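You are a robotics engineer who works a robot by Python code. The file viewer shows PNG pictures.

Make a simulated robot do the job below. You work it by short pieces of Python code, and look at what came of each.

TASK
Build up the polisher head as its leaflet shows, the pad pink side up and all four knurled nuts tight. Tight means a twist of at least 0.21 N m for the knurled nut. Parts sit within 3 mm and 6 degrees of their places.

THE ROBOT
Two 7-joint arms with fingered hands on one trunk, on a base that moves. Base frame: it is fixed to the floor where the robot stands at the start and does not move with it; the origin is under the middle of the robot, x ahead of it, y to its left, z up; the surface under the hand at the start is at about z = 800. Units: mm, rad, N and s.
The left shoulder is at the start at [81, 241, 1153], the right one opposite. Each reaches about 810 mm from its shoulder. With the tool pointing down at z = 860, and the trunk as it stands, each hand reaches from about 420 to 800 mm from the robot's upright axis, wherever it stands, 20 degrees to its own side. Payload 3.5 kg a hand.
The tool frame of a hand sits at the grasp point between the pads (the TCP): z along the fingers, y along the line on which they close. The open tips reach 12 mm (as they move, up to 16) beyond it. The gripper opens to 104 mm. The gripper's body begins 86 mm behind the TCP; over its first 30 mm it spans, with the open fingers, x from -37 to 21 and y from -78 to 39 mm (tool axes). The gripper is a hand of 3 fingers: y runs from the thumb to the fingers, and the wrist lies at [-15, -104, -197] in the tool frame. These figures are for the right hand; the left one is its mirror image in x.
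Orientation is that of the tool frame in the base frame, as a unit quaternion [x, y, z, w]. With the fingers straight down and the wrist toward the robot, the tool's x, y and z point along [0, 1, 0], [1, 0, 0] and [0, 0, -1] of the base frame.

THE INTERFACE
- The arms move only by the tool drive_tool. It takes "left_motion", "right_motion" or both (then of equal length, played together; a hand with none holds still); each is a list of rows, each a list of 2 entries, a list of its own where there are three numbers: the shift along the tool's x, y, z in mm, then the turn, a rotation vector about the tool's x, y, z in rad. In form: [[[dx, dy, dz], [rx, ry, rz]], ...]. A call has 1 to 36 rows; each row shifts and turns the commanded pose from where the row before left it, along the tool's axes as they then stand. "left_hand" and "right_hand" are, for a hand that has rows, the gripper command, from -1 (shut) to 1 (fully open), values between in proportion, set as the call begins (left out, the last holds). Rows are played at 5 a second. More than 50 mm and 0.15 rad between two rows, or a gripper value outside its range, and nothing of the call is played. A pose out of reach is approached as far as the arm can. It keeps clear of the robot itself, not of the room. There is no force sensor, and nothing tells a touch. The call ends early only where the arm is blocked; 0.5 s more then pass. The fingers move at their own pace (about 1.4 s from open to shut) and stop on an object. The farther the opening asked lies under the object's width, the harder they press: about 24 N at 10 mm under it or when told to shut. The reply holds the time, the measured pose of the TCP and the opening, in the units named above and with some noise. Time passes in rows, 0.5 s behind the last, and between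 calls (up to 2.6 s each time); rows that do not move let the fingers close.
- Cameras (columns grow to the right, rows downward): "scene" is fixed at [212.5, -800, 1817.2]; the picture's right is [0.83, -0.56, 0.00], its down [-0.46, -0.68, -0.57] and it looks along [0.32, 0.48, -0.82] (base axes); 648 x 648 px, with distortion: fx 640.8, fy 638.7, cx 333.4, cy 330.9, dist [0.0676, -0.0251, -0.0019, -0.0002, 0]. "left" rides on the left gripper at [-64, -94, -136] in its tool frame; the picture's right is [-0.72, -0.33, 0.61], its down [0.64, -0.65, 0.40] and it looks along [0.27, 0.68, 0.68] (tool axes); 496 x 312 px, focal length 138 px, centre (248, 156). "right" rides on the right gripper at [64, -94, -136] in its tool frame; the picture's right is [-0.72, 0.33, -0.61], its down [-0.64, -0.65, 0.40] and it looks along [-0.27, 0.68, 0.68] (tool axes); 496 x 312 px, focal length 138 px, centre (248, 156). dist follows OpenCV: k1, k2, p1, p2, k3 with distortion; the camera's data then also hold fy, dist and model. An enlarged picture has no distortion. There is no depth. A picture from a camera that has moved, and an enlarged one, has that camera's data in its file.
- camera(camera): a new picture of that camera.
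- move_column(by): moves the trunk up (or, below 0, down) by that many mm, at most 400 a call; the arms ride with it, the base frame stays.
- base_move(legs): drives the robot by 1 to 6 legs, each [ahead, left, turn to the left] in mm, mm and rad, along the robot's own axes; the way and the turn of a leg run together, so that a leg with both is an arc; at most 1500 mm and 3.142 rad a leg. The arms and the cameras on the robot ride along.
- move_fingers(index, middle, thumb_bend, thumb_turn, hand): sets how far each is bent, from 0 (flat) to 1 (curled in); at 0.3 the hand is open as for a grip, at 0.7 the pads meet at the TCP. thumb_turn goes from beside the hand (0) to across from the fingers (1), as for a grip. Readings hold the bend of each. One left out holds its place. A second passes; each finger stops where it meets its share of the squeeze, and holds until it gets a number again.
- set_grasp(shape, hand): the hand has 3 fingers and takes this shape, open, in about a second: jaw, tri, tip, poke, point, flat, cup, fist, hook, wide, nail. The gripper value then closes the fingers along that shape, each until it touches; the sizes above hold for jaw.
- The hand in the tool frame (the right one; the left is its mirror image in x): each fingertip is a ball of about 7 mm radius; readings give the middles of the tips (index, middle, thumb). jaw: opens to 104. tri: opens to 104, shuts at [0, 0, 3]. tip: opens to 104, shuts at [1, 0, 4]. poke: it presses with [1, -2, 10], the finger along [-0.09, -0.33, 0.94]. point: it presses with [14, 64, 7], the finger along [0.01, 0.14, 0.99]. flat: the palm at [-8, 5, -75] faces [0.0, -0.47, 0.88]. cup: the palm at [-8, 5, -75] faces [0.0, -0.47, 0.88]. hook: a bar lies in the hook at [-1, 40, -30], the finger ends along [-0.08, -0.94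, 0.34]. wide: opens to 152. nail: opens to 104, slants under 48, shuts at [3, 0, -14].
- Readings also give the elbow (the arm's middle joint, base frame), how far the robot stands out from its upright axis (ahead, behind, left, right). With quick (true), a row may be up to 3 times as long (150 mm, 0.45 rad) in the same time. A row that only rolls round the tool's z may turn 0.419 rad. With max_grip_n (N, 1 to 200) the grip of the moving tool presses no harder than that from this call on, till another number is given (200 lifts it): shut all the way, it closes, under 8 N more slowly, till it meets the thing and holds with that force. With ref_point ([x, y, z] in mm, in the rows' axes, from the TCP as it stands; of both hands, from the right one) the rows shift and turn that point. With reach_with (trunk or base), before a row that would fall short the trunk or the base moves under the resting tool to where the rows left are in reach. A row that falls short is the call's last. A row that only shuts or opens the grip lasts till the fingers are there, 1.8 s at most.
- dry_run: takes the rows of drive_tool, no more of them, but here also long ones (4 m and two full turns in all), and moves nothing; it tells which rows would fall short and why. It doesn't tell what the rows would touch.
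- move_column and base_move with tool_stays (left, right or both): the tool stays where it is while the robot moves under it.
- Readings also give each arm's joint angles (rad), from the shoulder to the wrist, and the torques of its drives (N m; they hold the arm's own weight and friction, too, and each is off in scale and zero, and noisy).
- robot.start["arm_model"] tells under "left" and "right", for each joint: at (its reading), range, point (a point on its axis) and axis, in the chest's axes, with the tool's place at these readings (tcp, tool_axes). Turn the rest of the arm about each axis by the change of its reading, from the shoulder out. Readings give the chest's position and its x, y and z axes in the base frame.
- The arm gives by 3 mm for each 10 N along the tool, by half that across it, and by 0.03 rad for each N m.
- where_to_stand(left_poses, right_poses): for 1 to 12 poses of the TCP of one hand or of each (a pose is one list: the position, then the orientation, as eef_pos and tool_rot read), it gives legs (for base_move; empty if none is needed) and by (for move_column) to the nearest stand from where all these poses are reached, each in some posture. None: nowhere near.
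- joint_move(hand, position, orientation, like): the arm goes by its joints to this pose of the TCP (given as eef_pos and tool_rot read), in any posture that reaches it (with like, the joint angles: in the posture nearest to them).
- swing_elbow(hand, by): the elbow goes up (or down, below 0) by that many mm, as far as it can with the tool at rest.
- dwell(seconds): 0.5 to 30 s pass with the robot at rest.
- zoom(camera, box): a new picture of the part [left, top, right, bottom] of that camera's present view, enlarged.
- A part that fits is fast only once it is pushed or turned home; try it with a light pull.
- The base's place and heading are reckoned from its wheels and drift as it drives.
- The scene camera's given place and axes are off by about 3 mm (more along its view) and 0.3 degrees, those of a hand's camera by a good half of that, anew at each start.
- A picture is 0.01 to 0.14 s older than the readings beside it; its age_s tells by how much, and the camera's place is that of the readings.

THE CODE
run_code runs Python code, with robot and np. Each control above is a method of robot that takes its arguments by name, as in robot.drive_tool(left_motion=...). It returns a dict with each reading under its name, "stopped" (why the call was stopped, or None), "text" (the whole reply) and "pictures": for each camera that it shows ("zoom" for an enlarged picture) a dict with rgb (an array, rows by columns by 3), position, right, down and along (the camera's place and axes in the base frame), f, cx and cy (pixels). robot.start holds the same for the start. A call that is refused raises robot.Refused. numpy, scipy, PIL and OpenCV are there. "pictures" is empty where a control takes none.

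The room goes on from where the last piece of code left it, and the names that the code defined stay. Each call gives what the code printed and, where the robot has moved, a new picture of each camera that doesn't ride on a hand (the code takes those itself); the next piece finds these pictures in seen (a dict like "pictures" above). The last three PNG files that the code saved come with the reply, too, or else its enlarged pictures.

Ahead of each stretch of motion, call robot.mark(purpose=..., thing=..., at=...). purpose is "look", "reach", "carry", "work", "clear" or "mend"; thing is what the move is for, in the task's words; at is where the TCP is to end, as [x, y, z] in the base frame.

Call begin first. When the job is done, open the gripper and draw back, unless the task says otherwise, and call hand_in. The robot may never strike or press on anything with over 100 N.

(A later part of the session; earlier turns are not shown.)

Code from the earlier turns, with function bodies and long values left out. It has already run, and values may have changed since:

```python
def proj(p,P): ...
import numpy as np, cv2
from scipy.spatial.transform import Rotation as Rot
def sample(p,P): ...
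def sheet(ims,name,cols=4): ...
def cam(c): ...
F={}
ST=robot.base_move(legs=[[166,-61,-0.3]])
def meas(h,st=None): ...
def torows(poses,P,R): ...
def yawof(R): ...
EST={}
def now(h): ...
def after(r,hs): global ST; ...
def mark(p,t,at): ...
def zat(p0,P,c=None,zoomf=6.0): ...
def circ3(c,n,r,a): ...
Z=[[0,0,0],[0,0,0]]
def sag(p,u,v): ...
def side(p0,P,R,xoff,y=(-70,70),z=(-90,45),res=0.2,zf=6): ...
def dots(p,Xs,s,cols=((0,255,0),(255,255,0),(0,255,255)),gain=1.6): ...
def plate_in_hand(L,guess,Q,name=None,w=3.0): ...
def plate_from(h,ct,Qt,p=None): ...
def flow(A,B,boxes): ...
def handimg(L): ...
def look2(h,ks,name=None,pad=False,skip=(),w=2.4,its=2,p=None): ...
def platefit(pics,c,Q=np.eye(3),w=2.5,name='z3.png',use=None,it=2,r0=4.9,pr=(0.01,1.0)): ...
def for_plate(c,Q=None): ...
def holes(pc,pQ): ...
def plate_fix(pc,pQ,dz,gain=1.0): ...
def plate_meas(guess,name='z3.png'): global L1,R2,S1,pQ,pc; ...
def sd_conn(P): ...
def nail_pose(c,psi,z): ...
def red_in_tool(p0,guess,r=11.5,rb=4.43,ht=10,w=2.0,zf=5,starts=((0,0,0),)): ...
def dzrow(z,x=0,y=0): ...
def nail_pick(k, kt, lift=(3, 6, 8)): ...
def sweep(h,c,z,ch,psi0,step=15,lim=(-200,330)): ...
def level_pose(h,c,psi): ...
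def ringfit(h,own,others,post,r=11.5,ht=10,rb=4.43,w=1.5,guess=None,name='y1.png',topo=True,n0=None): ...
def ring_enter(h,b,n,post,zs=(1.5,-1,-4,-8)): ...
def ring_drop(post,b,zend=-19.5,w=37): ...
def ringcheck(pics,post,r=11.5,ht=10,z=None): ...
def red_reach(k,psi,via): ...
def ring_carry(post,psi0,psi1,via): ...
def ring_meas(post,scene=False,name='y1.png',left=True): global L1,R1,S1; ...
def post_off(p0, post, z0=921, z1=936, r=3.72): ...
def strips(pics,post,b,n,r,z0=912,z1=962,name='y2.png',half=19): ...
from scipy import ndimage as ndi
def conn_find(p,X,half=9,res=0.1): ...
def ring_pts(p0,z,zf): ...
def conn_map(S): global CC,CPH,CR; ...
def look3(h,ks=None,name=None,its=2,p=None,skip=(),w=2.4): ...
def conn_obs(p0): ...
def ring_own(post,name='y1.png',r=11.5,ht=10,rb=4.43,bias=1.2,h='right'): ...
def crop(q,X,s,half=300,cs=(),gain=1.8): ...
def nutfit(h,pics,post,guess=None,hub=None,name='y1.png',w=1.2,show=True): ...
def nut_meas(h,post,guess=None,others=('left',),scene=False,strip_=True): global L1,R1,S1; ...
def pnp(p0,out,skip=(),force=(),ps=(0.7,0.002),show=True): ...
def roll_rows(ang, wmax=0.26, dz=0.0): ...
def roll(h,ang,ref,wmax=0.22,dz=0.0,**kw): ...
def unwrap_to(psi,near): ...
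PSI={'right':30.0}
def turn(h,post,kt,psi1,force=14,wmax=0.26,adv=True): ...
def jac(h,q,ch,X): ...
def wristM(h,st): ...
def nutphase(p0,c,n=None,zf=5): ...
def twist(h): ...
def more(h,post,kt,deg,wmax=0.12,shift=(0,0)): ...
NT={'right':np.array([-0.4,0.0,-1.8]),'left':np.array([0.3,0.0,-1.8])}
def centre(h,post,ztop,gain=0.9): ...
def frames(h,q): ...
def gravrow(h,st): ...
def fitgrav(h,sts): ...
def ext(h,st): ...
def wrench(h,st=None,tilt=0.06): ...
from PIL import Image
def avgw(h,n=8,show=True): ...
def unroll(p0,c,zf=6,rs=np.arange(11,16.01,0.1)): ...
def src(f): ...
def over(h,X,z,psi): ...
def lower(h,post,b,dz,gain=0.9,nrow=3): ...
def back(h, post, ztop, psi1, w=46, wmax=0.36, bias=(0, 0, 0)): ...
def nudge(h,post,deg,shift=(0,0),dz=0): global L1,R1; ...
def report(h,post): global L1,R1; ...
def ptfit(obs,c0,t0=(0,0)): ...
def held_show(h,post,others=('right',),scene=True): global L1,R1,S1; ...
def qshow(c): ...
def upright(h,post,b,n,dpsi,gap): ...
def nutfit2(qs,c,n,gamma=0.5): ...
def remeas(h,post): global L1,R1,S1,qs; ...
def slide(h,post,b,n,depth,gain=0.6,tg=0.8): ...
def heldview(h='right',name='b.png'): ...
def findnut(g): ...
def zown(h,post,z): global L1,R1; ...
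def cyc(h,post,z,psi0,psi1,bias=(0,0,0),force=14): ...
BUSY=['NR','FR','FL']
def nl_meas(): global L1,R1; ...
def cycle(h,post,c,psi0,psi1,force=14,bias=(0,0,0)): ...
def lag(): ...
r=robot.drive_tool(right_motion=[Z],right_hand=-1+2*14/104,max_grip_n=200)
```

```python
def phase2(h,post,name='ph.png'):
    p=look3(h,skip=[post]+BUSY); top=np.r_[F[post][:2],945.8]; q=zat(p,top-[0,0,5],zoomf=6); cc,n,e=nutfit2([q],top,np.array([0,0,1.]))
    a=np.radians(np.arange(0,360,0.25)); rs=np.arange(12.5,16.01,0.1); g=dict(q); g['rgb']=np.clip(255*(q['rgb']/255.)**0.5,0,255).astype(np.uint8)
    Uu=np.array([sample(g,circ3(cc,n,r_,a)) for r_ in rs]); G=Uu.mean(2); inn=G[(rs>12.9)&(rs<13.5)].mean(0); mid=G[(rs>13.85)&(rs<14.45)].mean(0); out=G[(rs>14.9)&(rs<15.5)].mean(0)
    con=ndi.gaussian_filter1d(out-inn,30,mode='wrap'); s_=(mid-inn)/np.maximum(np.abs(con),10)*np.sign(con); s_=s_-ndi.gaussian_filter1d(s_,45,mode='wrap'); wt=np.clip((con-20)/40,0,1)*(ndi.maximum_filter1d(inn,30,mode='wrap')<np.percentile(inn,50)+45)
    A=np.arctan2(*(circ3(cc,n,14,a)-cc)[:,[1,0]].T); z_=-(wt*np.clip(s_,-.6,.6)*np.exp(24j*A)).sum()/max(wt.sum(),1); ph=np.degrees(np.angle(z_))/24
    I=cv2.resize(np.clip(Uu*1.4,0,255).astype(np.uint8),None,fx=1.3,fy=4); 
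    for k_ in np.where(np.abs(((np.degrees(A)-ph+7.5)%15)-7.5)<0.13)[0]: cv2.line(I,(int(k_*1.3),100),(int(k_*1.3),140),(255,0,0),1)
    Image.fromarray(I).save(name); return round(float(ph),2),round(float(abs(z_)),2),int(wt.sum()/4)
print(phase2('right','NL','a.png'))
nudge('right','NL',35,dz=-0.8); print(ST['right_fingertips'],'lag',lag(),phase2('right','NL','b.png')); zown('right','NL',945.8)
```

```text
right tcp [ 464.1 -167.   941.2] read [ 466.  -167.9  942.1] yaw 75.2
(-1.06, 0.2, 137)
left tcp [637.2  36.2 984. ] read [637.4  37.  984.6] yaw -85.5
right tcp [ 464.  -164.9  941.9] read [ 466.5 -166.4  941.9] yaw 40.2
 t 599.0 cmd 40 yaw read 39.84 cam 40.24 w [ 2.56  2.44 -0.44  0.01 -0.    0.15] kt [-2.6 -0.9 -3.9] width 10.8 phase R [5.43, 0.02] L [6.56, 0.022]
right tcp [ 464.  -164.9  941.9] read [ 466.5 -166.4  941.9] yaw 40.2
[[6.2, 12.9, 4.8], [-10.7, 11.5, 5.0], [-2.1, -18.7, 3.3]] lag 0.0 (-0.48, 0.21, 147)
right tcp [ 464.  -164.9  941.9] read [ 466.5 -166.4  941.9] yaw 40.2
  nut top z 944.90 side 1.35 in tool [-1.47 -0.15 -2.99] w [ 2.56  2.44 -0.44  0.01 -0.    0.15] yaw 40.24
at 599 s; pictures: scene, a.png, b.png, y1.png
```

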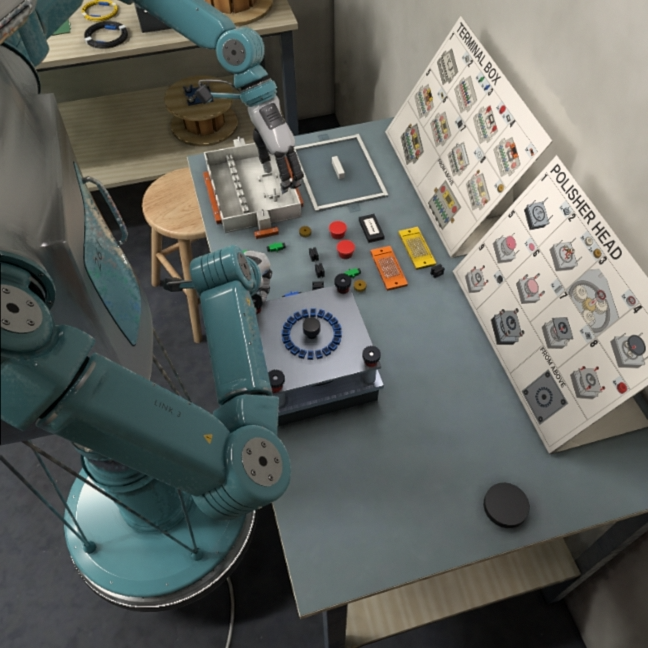

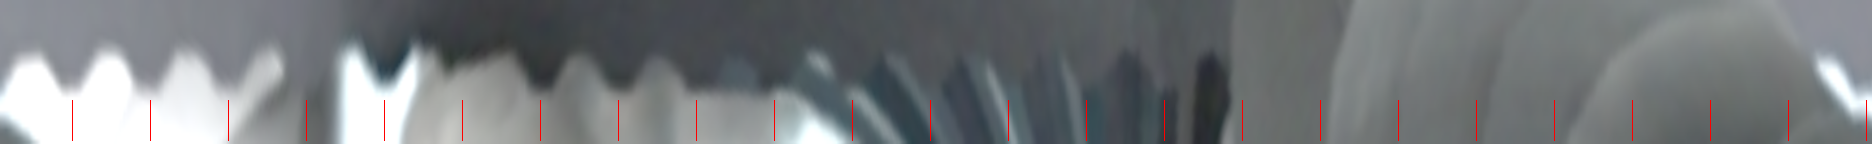

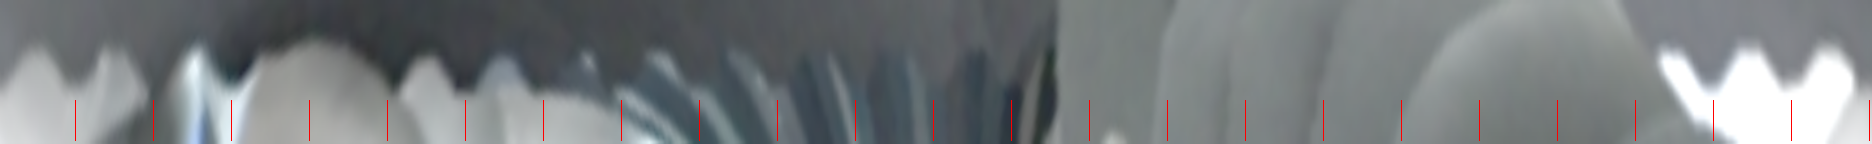

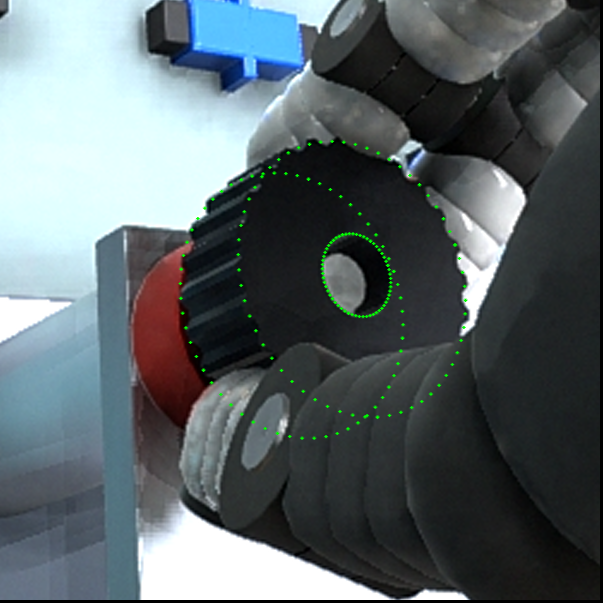

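```python
nudge('right','NL',13,shift=(-0.8,-0.8)); print(ST['right_fingertips'],'lag',lag(),phase2('right','NL','b.png')); zown('right','NL',945.8)
```

```text
left tcp [638.6  37.3 985.8] read [637.3  37.6 984.6] yaw -85.4
right tcp [ 463.8 -164.3  942. ] read [ 466.1 -166.   942. ] yaw 27.3
 t 600.1 cmd 27 yaw read 26.91 cam 27.29 w [-2.15 -2.17 -2.15  0.01 -0.01  0.11] kt [-3.3 -0.4 -3.8] width 10.8 phase R [4.97, 0.029] L [4.9, 0.012]
right tcp [ 463.8 -164.3  942. ] read [ 466.1 -166.   942. ] yaw 27.3
[[6.2, 12.9, 4.8], [-11.5, 11.6, 5.0], [-1.8, -18.7, 3.3]] lag 0.06 (-0.43, 0.2, 134)
right tcp [ 463.8 -164.3  942. ] read [ 466.1 -166.   942. ] yaw 27.3
  nut top z 944.76 side 1.12 in tool [-2.42  0.26 -2.74] w [-2.15 -2.17 -2.15  0.01 -0.01  0.11] yaw 27.29
at 600 s; pictures: scene, b.png, y1.png
```

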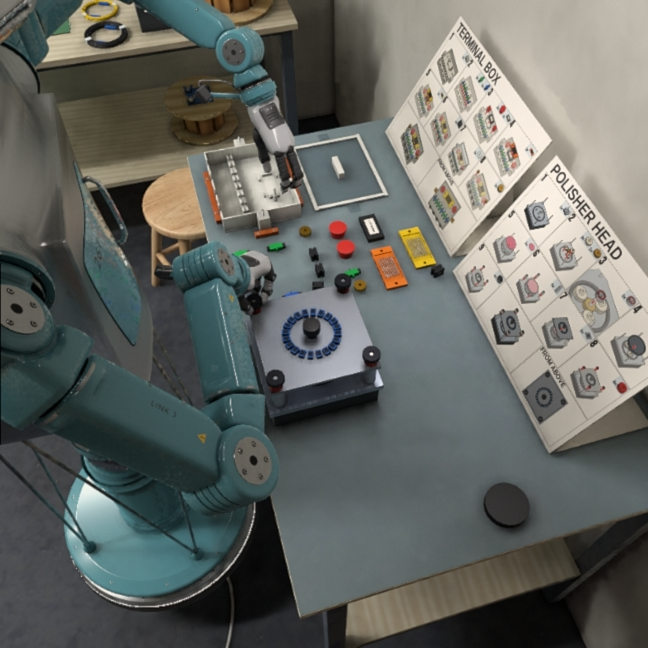

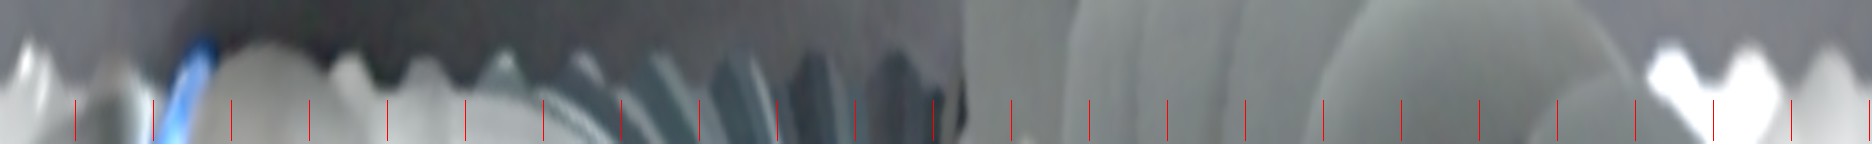

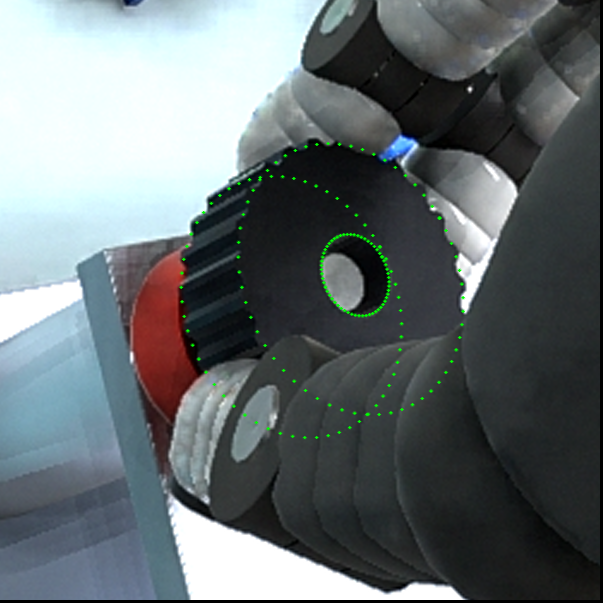

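```python
L1=look3('left',skip=['NL']+BUSY); top=np.r_[F['NL'][:2],945.8]; R1=look3('right',skip=['NL']+BUSY); S1=cam('scene'); qs=qshow(top)
P,R=now('right'); print([(P+R@np.array(t)-top).round(1) for t in ST['right_fingertips']],ST['right_bend'])
```

```text
left tcp [638.6  37.3 985.8] read [637.3  37.6 984.6] yaw -85.4
right tcp [ 463.8 -164.3  942. ] read [ 466.1 -166.   942. ] yaw 27.3
[array([ 7.4, 14.6, -8.6]), array([14.4, -1.8, -8.7]), array([-17. ,  -7. ,  -7.1])] [0.65, 0.66, 0.65, 1.0]
at 600 s; pictures: q0.png, q1.png, q2.png
```

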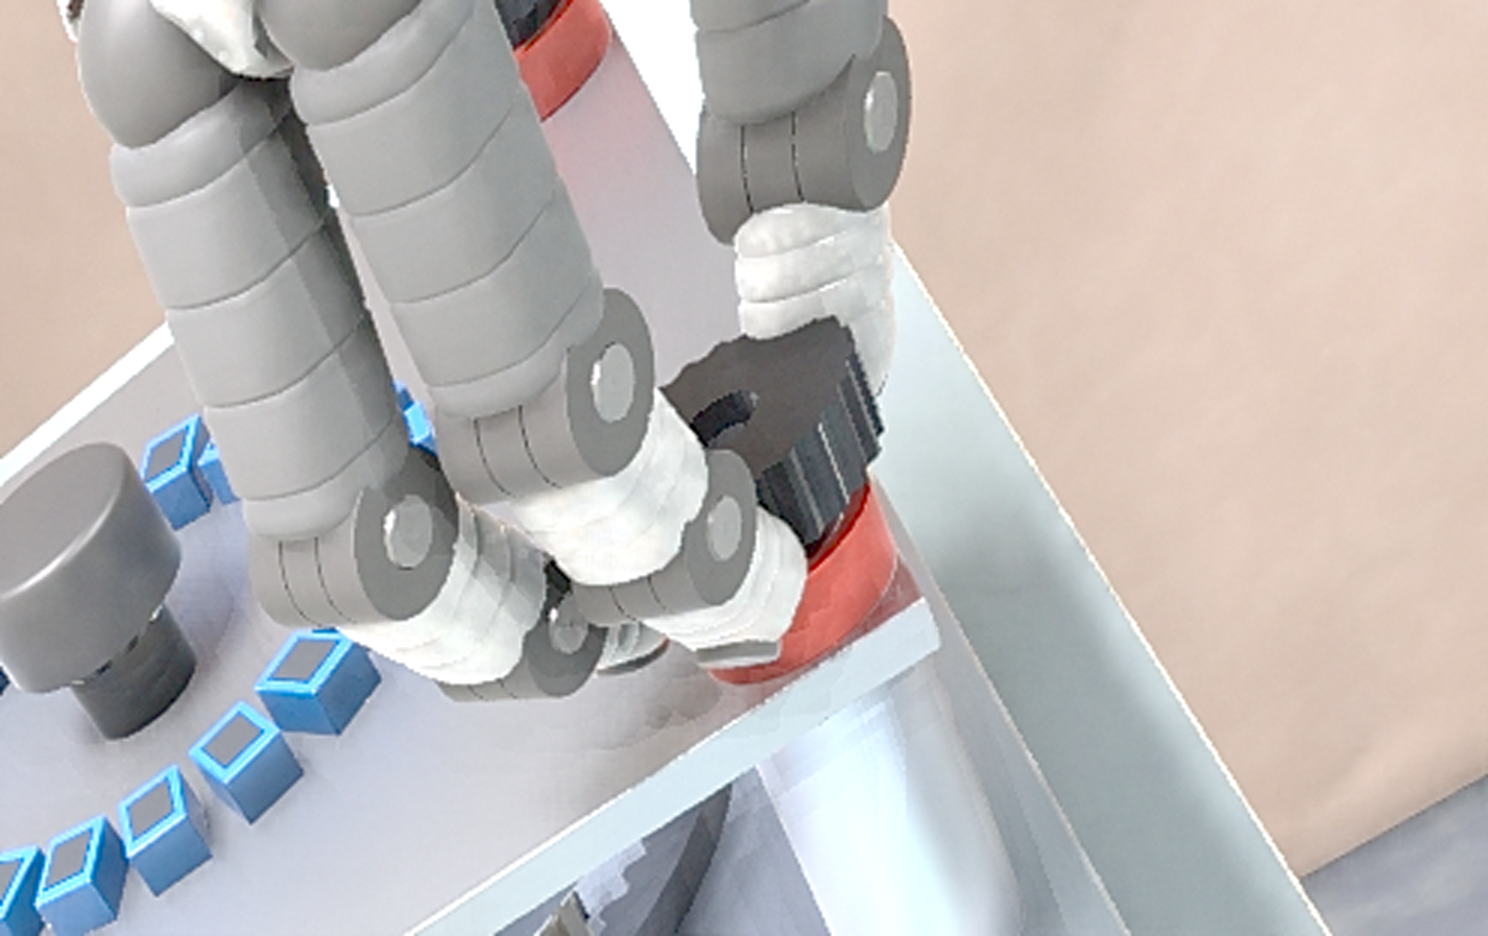

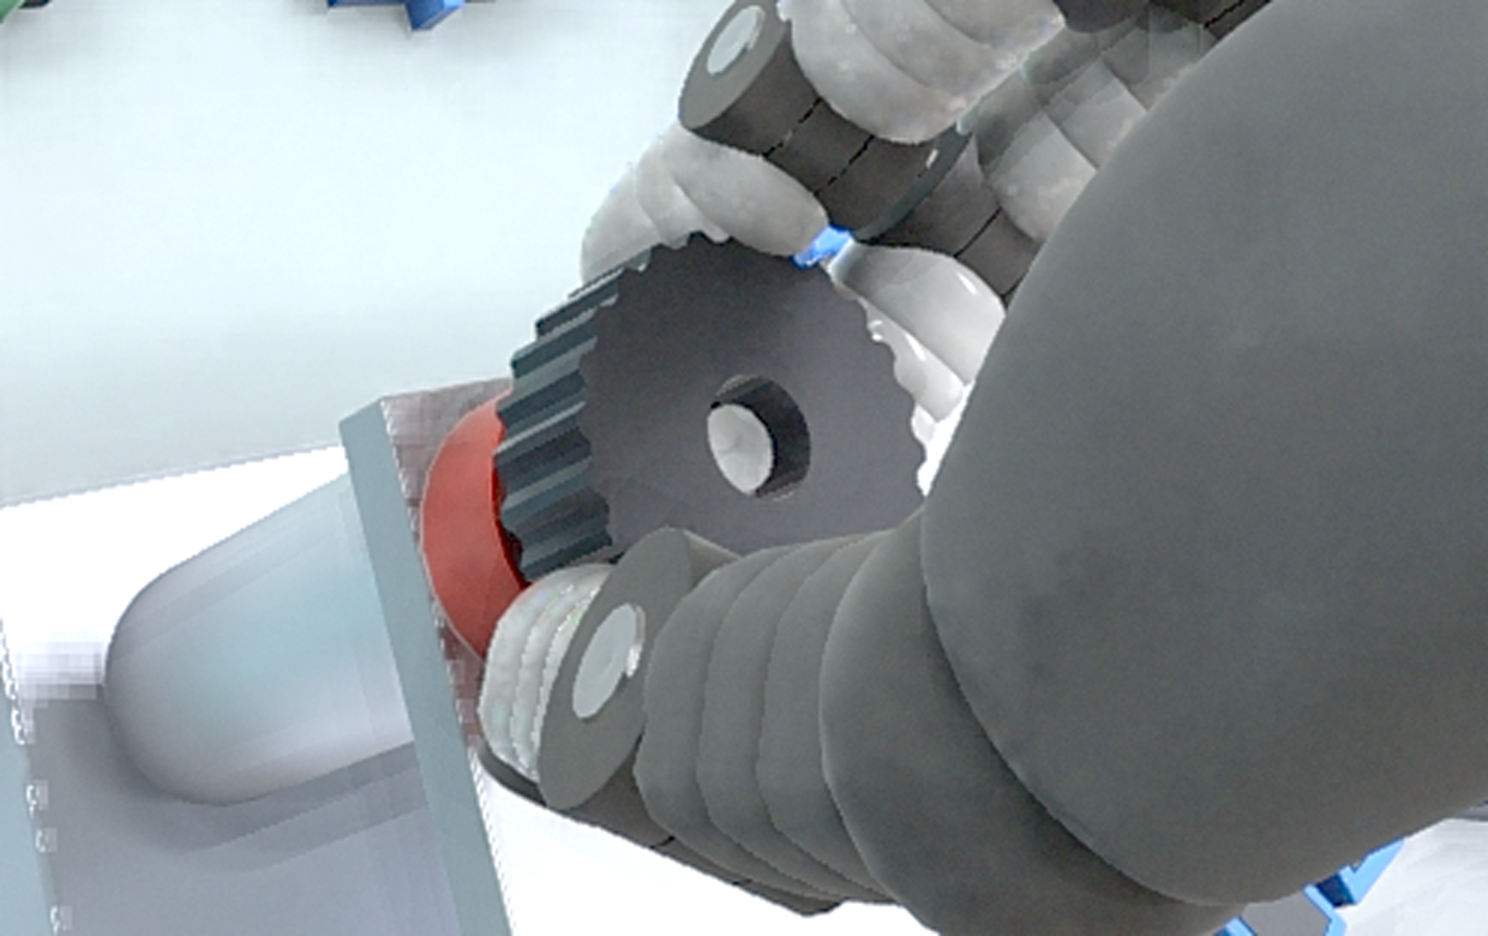

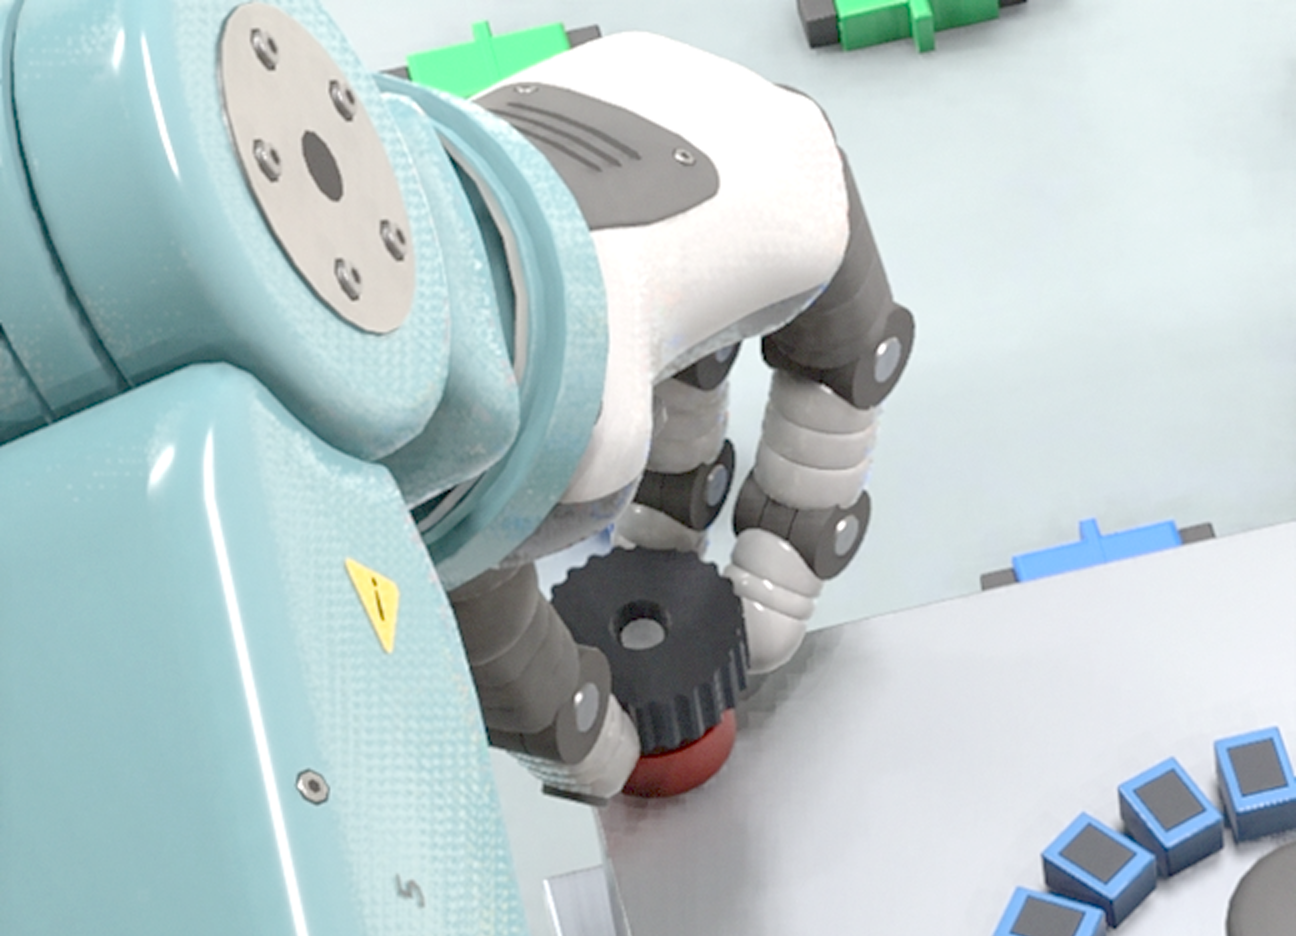

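```python
def tipsview(h,pics,name,center=None):
    P,R=now(h); ims=[]
    for p in pics:
        X0=P if center is None else center; q=zat(p,X0,zoomf=6 if p['cam']!=h else 5); s=2.4 if q['cam']!='scene' else 3
        I=np.clip(255*(q['rgb']/255.)**0.6*1.2,0,255).astype(np.uint8); I=cv2.resize(I,None,fx=s,fy=s,interpolation=cv2.INTER_CUBIC)
        for t in ST[h+'_fingertips']:
            X=P+R@np.array(t); u=proj(q,X)[0]*s; rr=7*q['f']*s/np.linalg.norm(X-q['position']); cv2.circle(I,(int(u[0]),int(u[1])),int(rr),(0,255,0),1); cv2.circle(I,(int(u[0]),int(u[1])),2,(255,0,0),-1)
        u=(proj(q,X0)[0]*s).astype(int); I=np.pad(I,((320,320),(320,320),(0,0))); ims.append(I[u[1]:u[1]+640,u[0]:u[0]+640])
    sheet(ims,name,3)
tipsview('right',[R1,L1,S1],'a.png'); tipsview('left',[L1,S1],'b.png')
```

```text
at 600 s; pictures: a.png, b.png
```

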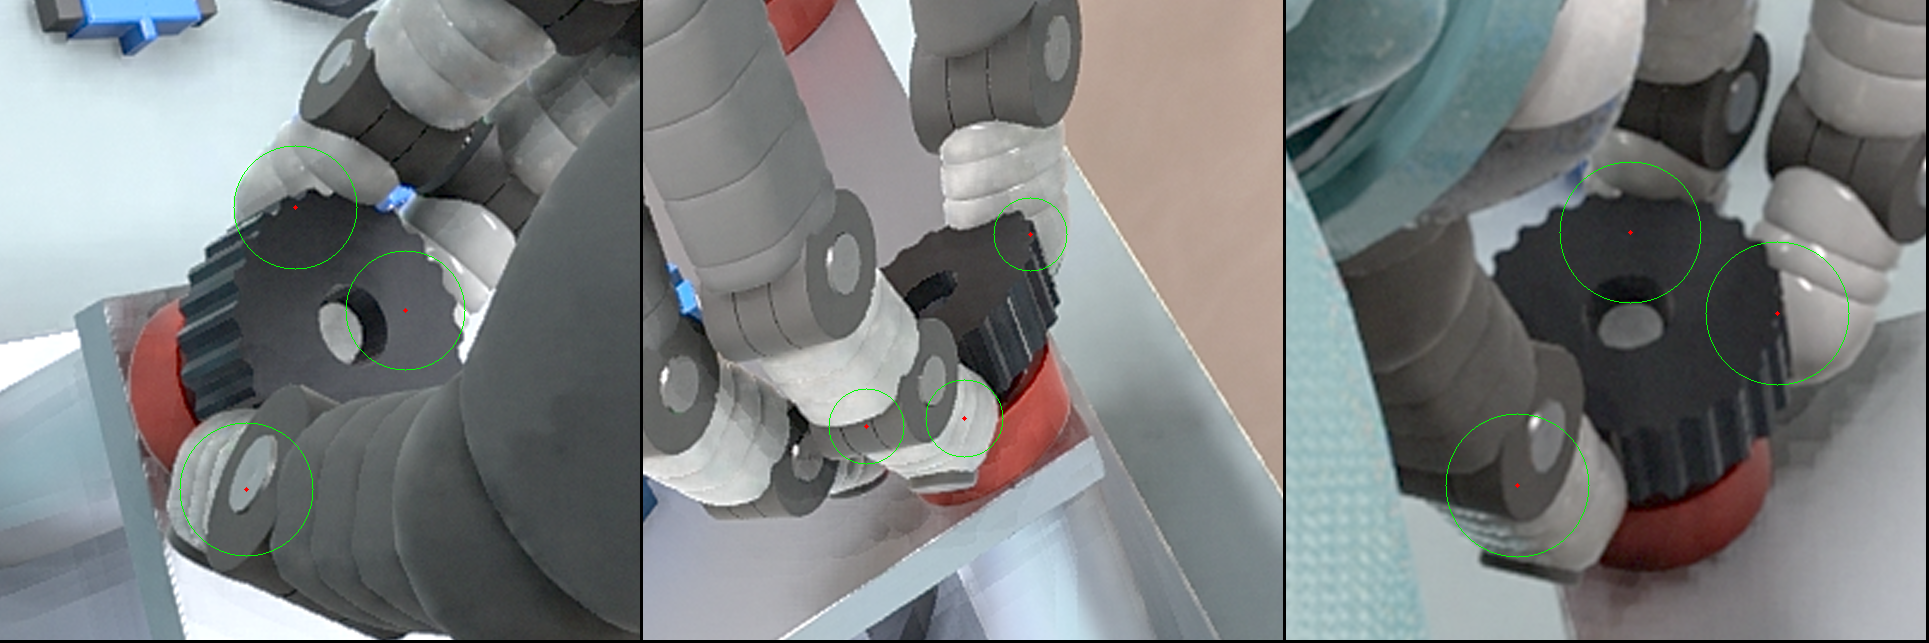

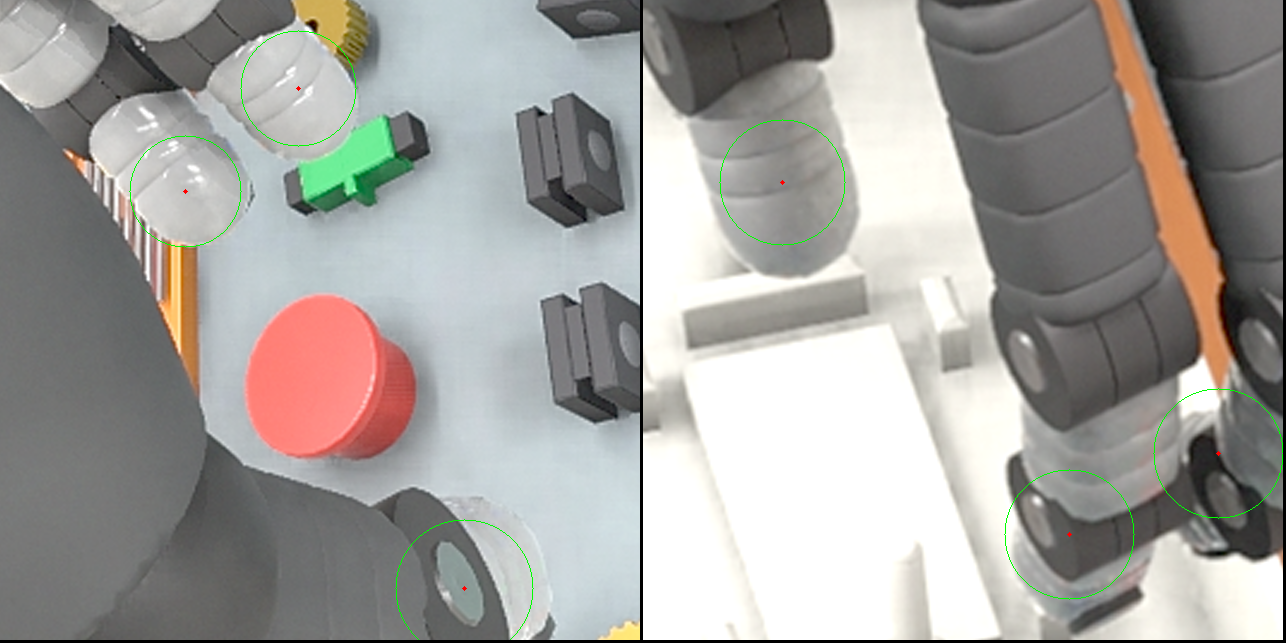

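```python
m=avgw('right',3); print(ST['right_fingertips'],ST['right_bend'],'yaw',yawof(meas('right')[1]))
NT['right']=np.array([-0.6,0,-2.0]); kt=back('right','NL',945.8,70,wmax=0.145); m=avgw('right',2)
report('right','NL'); print(phase2('right','NL','b.png')); c,n,b=nut_meas('right','NL',top,others=('left',),scene=True,strip_=False)
```

```text
mean [11.49  0.06  5.79  1.38 -0.36 -0.    0.02] sd [0.16 0.19 0.21 0.21 0.06 0.12 0.06]
T each [0.1, -0.08, 0.01]
w [-2.05 -0.89  0.61  0.01  0.    0.01] e [ 0.39  1.05  0.36 -0.78 -0.15 -0.56 -0.09]
[[6.2, 12.9, 4.8], [-11.2, 10.2, 4.6], [-1.1, -17.1, 2.8]] [0.65, 0.67, 0.65, 1.0] yaw 26.91270427425737
right tcp [ 464.9 -168.2  944.8] read [ 465.6 -169.1  944.8] yaw 69.7
  back None nut in tool [ 0.25  0.74 -0.97] [1.012, 0.524, -1.454, 2.012, 1.045, -0.963, -0.084] [13.52, 0.16, 7.33, 1.38, 0.24, 0.73, 0.19] 604.8
mean [14.27 -0.33  7.04  1.01  0.28  0.82  0.1 ] sd [0.23 0.24 0.19 0.34 0.04 0.12 0.05]
T each [-0.03, 0.01]
w [-0.1   0.61  0.95 -0.    0.01 -0.01] e [ 0.22 -0.16  0.02 -0.4   0.07  0.04 -0.02]
left tcp [638.5  36.9 985.8] read [637.3  37.2 984.6] yaw -85.4
right tcp [ 465.  -168.4  944.6] read [ 465.6 -169.2  944.7] yaw 70.1
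 t 605.9 cmd 70 yaw read 69.72 cam 70.07 w [0.11 0.49 0.39 0.01 0.   0.01] kt [ 0.3  0.9 -1.2] width 45.1 phase R [3.88, 0.042] L [4.3, 0.009]
right tcp [ 465.  -168.4  944.6] read [ 465.6 -169.2  944.7] yaw 70.1
(-1.05, 0.19, 217)
right tcp [ 465.  -168.4  944.6] read [ 465.6 -169.2  944.7] yaw 70.1
left tcp [638.5  36.9 985.8] read [637.3  37.2 984.6] yaw -85.4
nut top [ 465.19 -166.92  945.75] n [-0.024 -0.012  1.   ] e 0.17 bottom-post [  0.61   0.73 -13.33]
in tool [ 0.3   1.45 -1.14] gap to red -0.44 [14.11, -0.5, 7.17, 1.25, 0.25, 0.74, 0.13]
at 606 s; pictures: scene, b.png, y1.png
```

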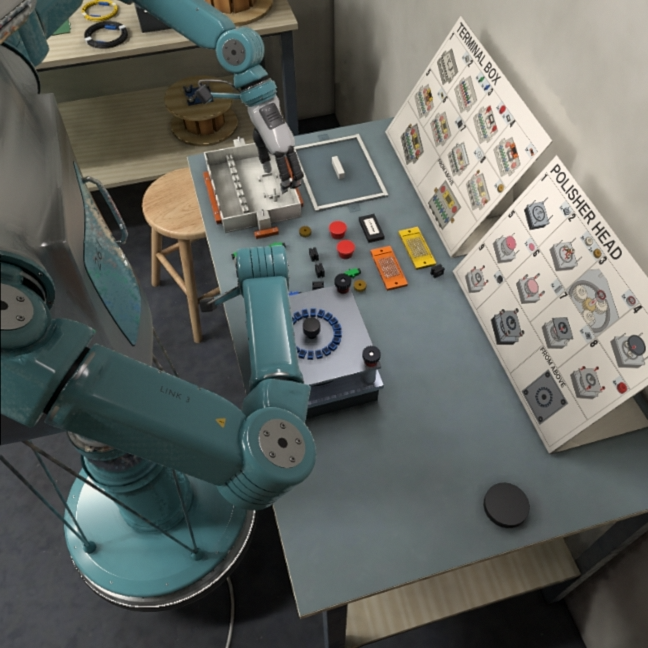

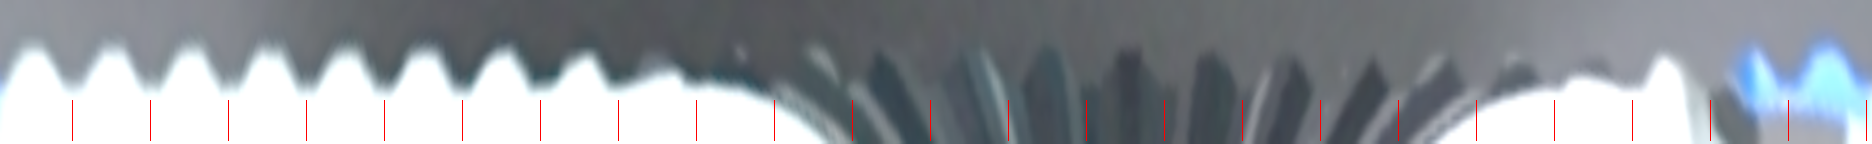

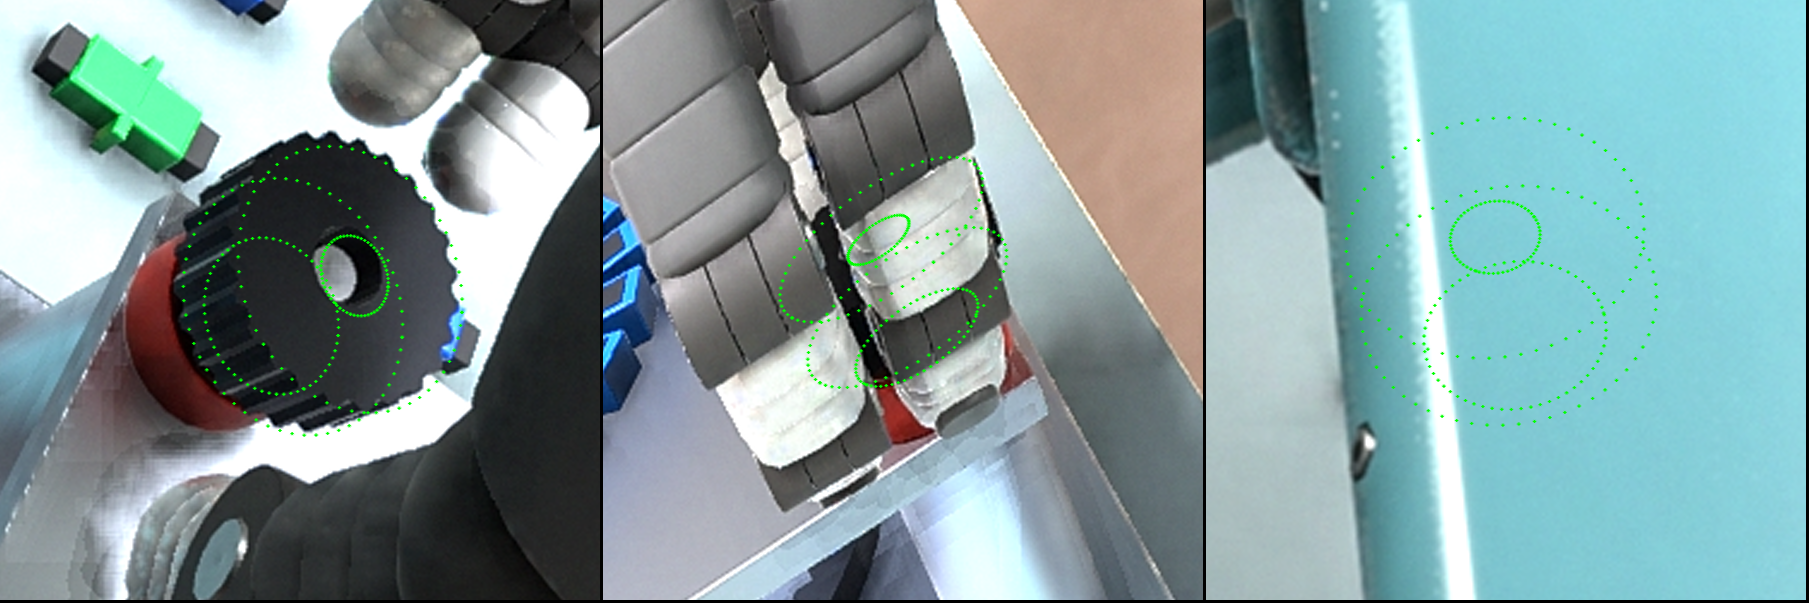

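```python
def own(h,post,name='ph.png',z=945.8):
    global L1,R1
    p=look3(h,skip=[post]+BUSY); top=np.r_[F[post][:2],z]; q=zat(p,top-[0,0,5],zoomf=6); cc,n,e=nutfit2([q],top,np.array([0,0,1.])); P,R=now(h)
    d=cc-q['position']; X=q['position']+d*(z-q['position'][2])/d[2]; kt=R.T@(X-P)
    a=np.radians(np.arange(0,360,0.25)); rs=np.arange(12.5,16.01,0.1); g=dict(q); g['rgb']=np.clip(255*(q['rgb']/255.)**0.5,0,255).astype(np.uint8)
    Uu=np.array([sample(g,circ3(cc,n,r_,a)) for r_ in rs]); G=Uu.mean(2); inn=G[(rs>12.9)&(rs<13.5)].mean(0); mid=G[(rs>13.85)&(rs<14.45)].mean(0); out=G[(rs>14.9)&(rs<15.5)].mean(0)
    con=ndi.gaussian_filter1d(out-inn,30,mode='wrap'); s_=(mid-inn)/np.maximum(np.abs(con),10)*np.sign(con); s_=s_-ndi.gaussian_filter1d(s_,45,mode='wrap'); wt=np.clip((con-20)/40,0,1)*(ndi.maximum_filter1d(inn,30,mode='wrap')<np.percentile(inn,50)+45)
    A=np.arctan2(*(circ3(cc,n,14,a)-cc)[:,[1,0]].T); z_=-(wt*np.clip(s_,-.6,.6)*np.exp(24j*A)).sum()/max(wt.sum(),1); ph=np.degrees(np.angle(z_))/24
    sheet([crop(q,cc-[0,0,6],2.0,cs=[(cc,n,4.28)])],name,3); tips=np.array(ST[h+'_fingertips'])
    print(' t',ST['clock'],'cmd',PSI[h],'yaw %.2f read %.2f'%(yawof(R),yawof(meas(h)[1])),'kt',kt.round(1),'w',wrench(h)[0][[0,1,2,5]].round(2),'phase %.1f (%.2f)'%(ph,abs(z_)),'radial',np.linalg.norm((tips-kt)[:,:2],axis=1).round(1),'thumb',tips[2],'width',ST[h+'_gripper_width'])
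    return kt
def shift_to(h,kt,k1,gain=0.9):
    d=gain*(kt-np.array(k1)); mark('work','knurled nut',now(h)[0]+now(h)[1]@d); r=robot.drive_tool(**{h+'_motion':[dzrow(d[2],d[0],d[1])]}); after(r,0); EST.pop(h,None)
def clamp(h,force):
    mark('work','knurled nut',now(h)[0]); r=robot.drive_tool(**{h+'_motion':[Z],h+'_hand':-1},max_grip_n=force); after(r,0); EST.pop(h,None)
def tw(h,kt,deg,shift=(0,0),dz=0,wmax=0.1,**kw):
    mark('work','knurled nut',now(h)[0]); Fw=wrench(h)[0][:3]; ref=kt[:2]-np.array(shift)-0.4*Fw[:2]; rows=roll_rows(np.radians(deg),wmax,dz); rows[0][0][0]=float(shift[0]); rows[0][0][1]=float(shift[1])
    r=robot.drive_tool(**{h+'_motion':rows},ref_point=[float(ref[0]),float(ref[1]),0.],**kw); after(r,0); EST.pop(h,None); PSI[h]-=deg
kt=own('right','NL')
```

```text
right tcp [ 465.  -168.4  944.6] read [ 465.6 -169.2  944.7] yaw 70.1
 t 605.9 cmd 70 yaw 70.07 read 69.72 kt [ 1.6  1.8 -1.2] w [0.11 0.49 0.39 0.01] phase -1.1 (0.18) radial [28.6 31.7 32.6] thumb [  0.2 -30.8   3.8] width 45.1
at 606 s; pictures: ph.png
```

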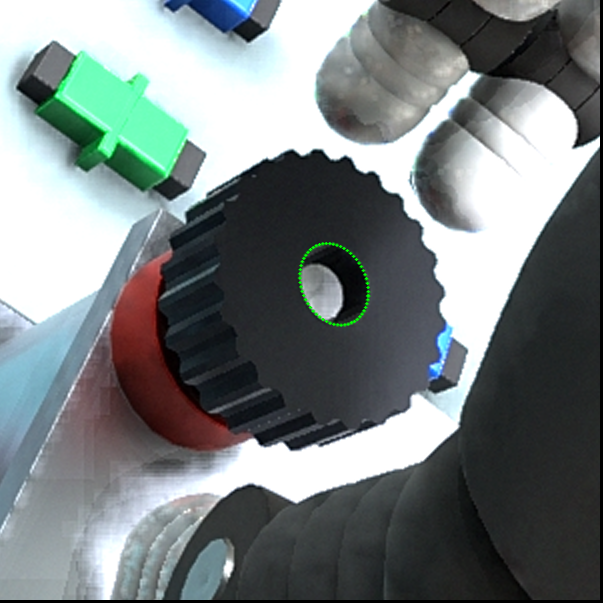

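```python
shift_to('right',kt,(-1.3,0.3,-2.2)); kt=own('right','NL')
if np.hypot(kt[0]+1.3,kt[1]-0.3)<1.3 and abs(kt[2]+2.2)<1.2:
    clamp('right',18); kt=own('right','NL')
```

```text
right tcp [ 462.6 -166.8  943.9] read [ 464.1 -167.8  943.4] yaw 70.1
 t 606.3 cmd 70 yaw 70.07 read 69.72 kt [-1.3  1.3 -1.9] w [ 0.27 -0.36 -0.68  0.03] phase -0.8 (0.17) radial [29.7 31.1 32.1] thumb [  0.2 -30.8   3.8] width 45.1
right tcp [ 463.2 -166.5  943.7] read [ 464.6 -167.5  943.5] yaw 70.0
 t 608.6 cmd 70 yaw 70.03 read 69.72 kt [-0.8  0.6 -2.1] w [-0.13  3.35 -1.78  0.02] phase -1.6 (0.18) radial [18.8 17.7 19.1] thumb [ -0.5 -18.5   4. ] width 19.3
at 609 s; pictures: scene, ph.png
```

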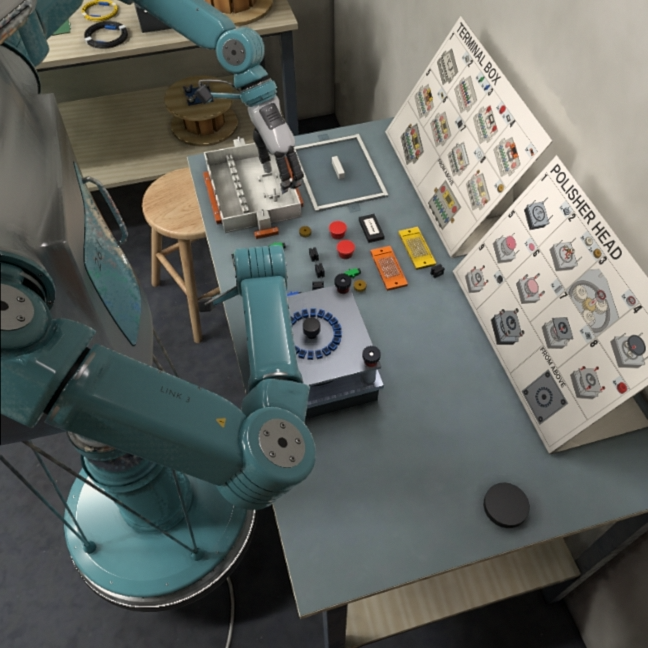

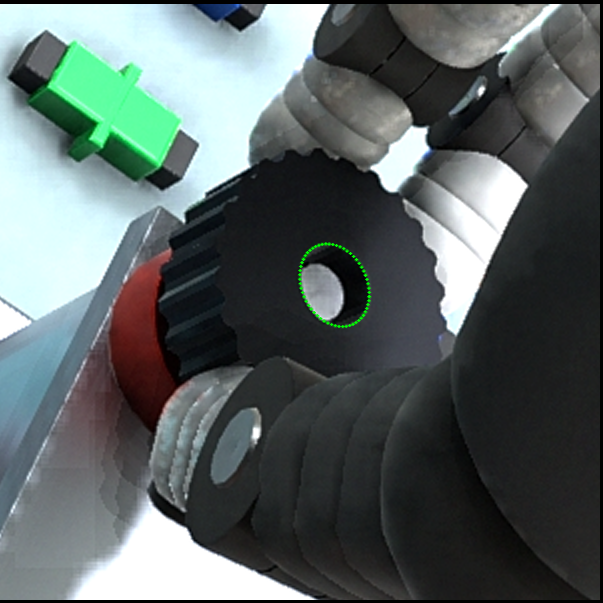

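```python
for i in range(2):
    tw('right',kt,12); kt=own('right','NL')
    if ST['right_gripper_width']<15.5: break
```

```text
right tcp [ 462.6 -166.   943.5] read [ 463.8 -167.6  944. ] yaw 58.4
 t 609.7 cmd 58 yaw 58.38 read 57.95 kt [-1.4  0.5 -2.3] w [-2.22  0.71 -0.72  0.22] phase -2.6 (0.21) radial [17.  16.5 19.1] thumb [ -2.8 -18.6   3.6] width 18.2
right tcp [ 462.9 -165.9  943.6] read [ 464.1 -167.8  943.9] yaw 46.5
 t 610.8 cmd 46 yaw 46.49 read 46.21 kt [-1.1  0.7 -2.2] w [ 0.67  2.16 -0.62  0.28] phase 0.5 (0.20) radial [17.7 16.4 19.6] thumb [ -2.8 -18.8   3.2] width 18.2
at 611 s; pictures: scene, ph.png
```

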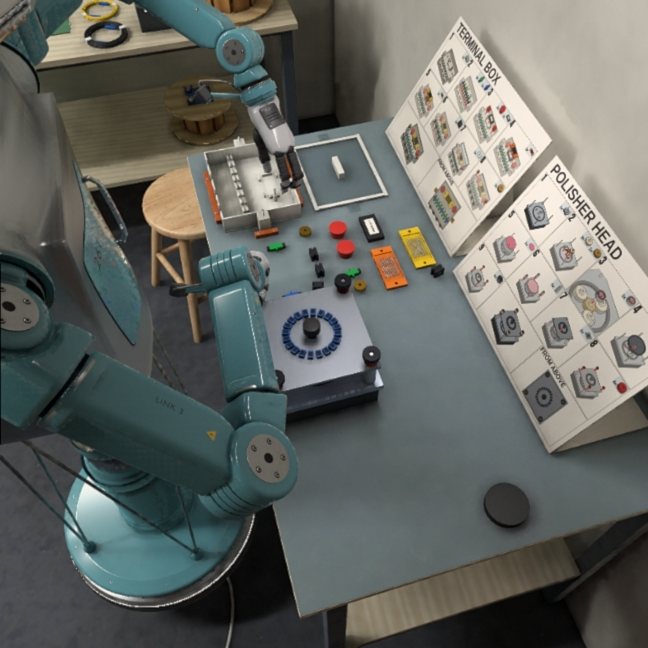

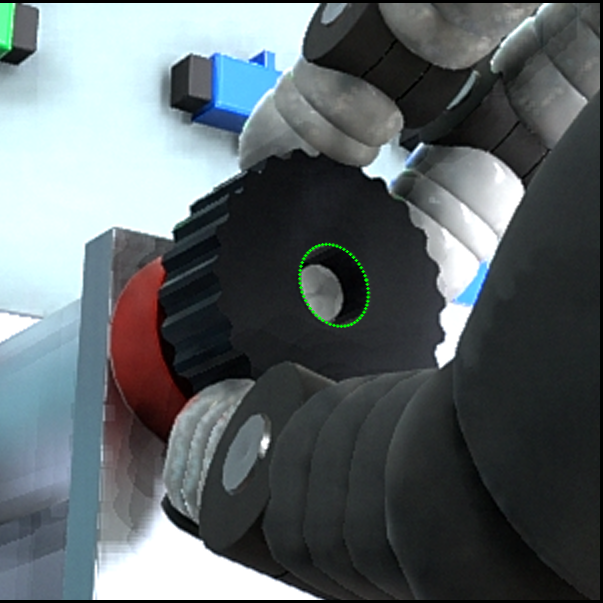

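```python
tw('right',kt,11); kt=own('right','NL')
if ST['right_gripper_width']>16.5 and abs(ST['right_fingertips'][2][0])<4.5:
    tw('right',kt,9); kt=own('right','NL')
```

```text
right tcp [ 463.4 -166.3  943.3] read [ 463.1 -168.1  944.7] yaw 35.2
 t 611.8 cmd 35 yaw 35.23 read 34.82 kt [-0.3  0.6 -2.5] w [2.96 2.78 0.83 0.27] phase 7.5 (0.18) radial [13.4 16.1 16.4] thumb [ -0.1 -15.8   1.9] width 16.5
at 612 s; pictures: scene, ph.png
```

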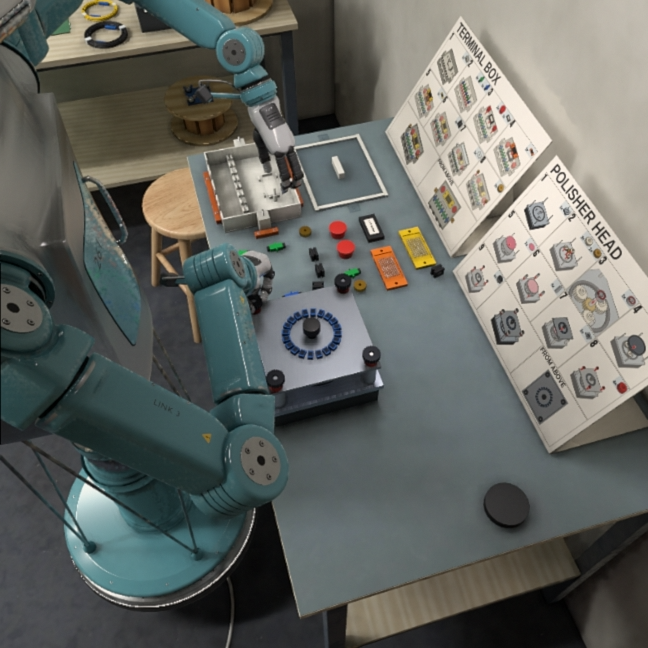

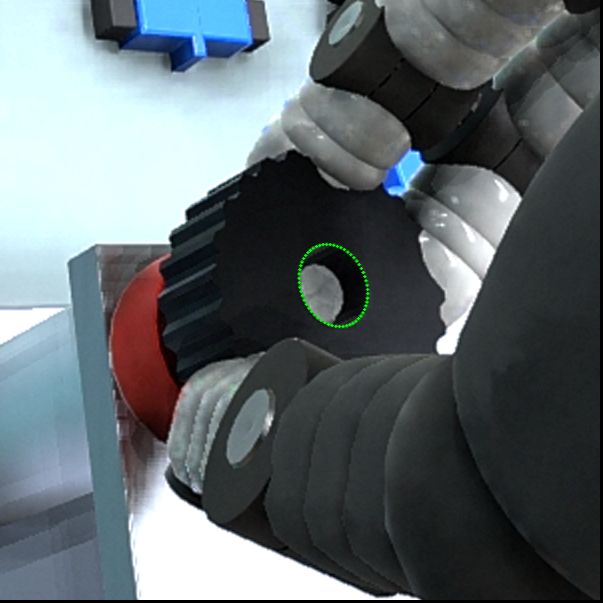

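```python
def reback(h,kt,deg,k1,w=46):
    # open and roll back by deg about the nut (at kt in the hand), ending with it at k1
    P,R=now(h); top=P+R@kt; P=P+R@np.clip(wrench(h)[0][:3]*[.4,.4,.3],-3,3); k0=R.T@(top-P); ang=-np.radians(deg)
    n=max(int(np.ceil(abs(ang)/0.145))+1,2); wv=np.ones(n); wv[0]=wv[-1]=0.5; ps=[]
    for x in np.cumsum(wv)/wv.sum():
        Rk=R@Rot.from_rotvec([0,0,ang*x]).as_matrix(); ps.append((top-Rk@(k0+(np.array(k1)-k0)*x),Rk))
    mark('work','knurled nut',ps[-1][0]); r=robot.drive_tool(**{h+'_motion':[Z]+torows(ps,P,R),h+'_hand':-1+2*w/104}); after(r,0); EST.pop(h,None); PSI[h]+=deg
K1=np.array([-1.5,0.3,-2.2])
reback('right',kt,25,K1); kt=own('right','NL')
if np.hypot(*(kt-K1)[:2])>1.3 or abs(kt[2]-K1[2])>1.1: shift_to('right',kt,K1); kt=own('right','NL')
clamp('right',19); kt=own('right','NL')
```

```text
right tcp [ 461.7 -166.5  943. ] read [ 462.7 -166.8  942.9] yaw 59.9
 t 615.0 cmd 60 yaw 59.95 read 59.51 kt [-2.   1.4 -2.8] w [0.29 1.08 0.29 0.07] phase -6.5 (0.16) radial [29.5 30.2 32.6] thumb [ -0.2 -31.1   2.1] width 46.4
right tcp [ 461.2 -166.5  943.4] read [ 462.3 -166.8  943.3] yaw 60.0
 t 617.2 cmd 60 yaw 59.98 read 59.73 kt [-2.5  1.6 -2.4] w [-0.47 -2.69 -0.97  0.08] phase -5.9 (0.19) radial [16.8 17.3 19.7] thumb [  0.1 -17.9   3.1] width 21.3
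at 617 s; pictures: scene, ph.png
```

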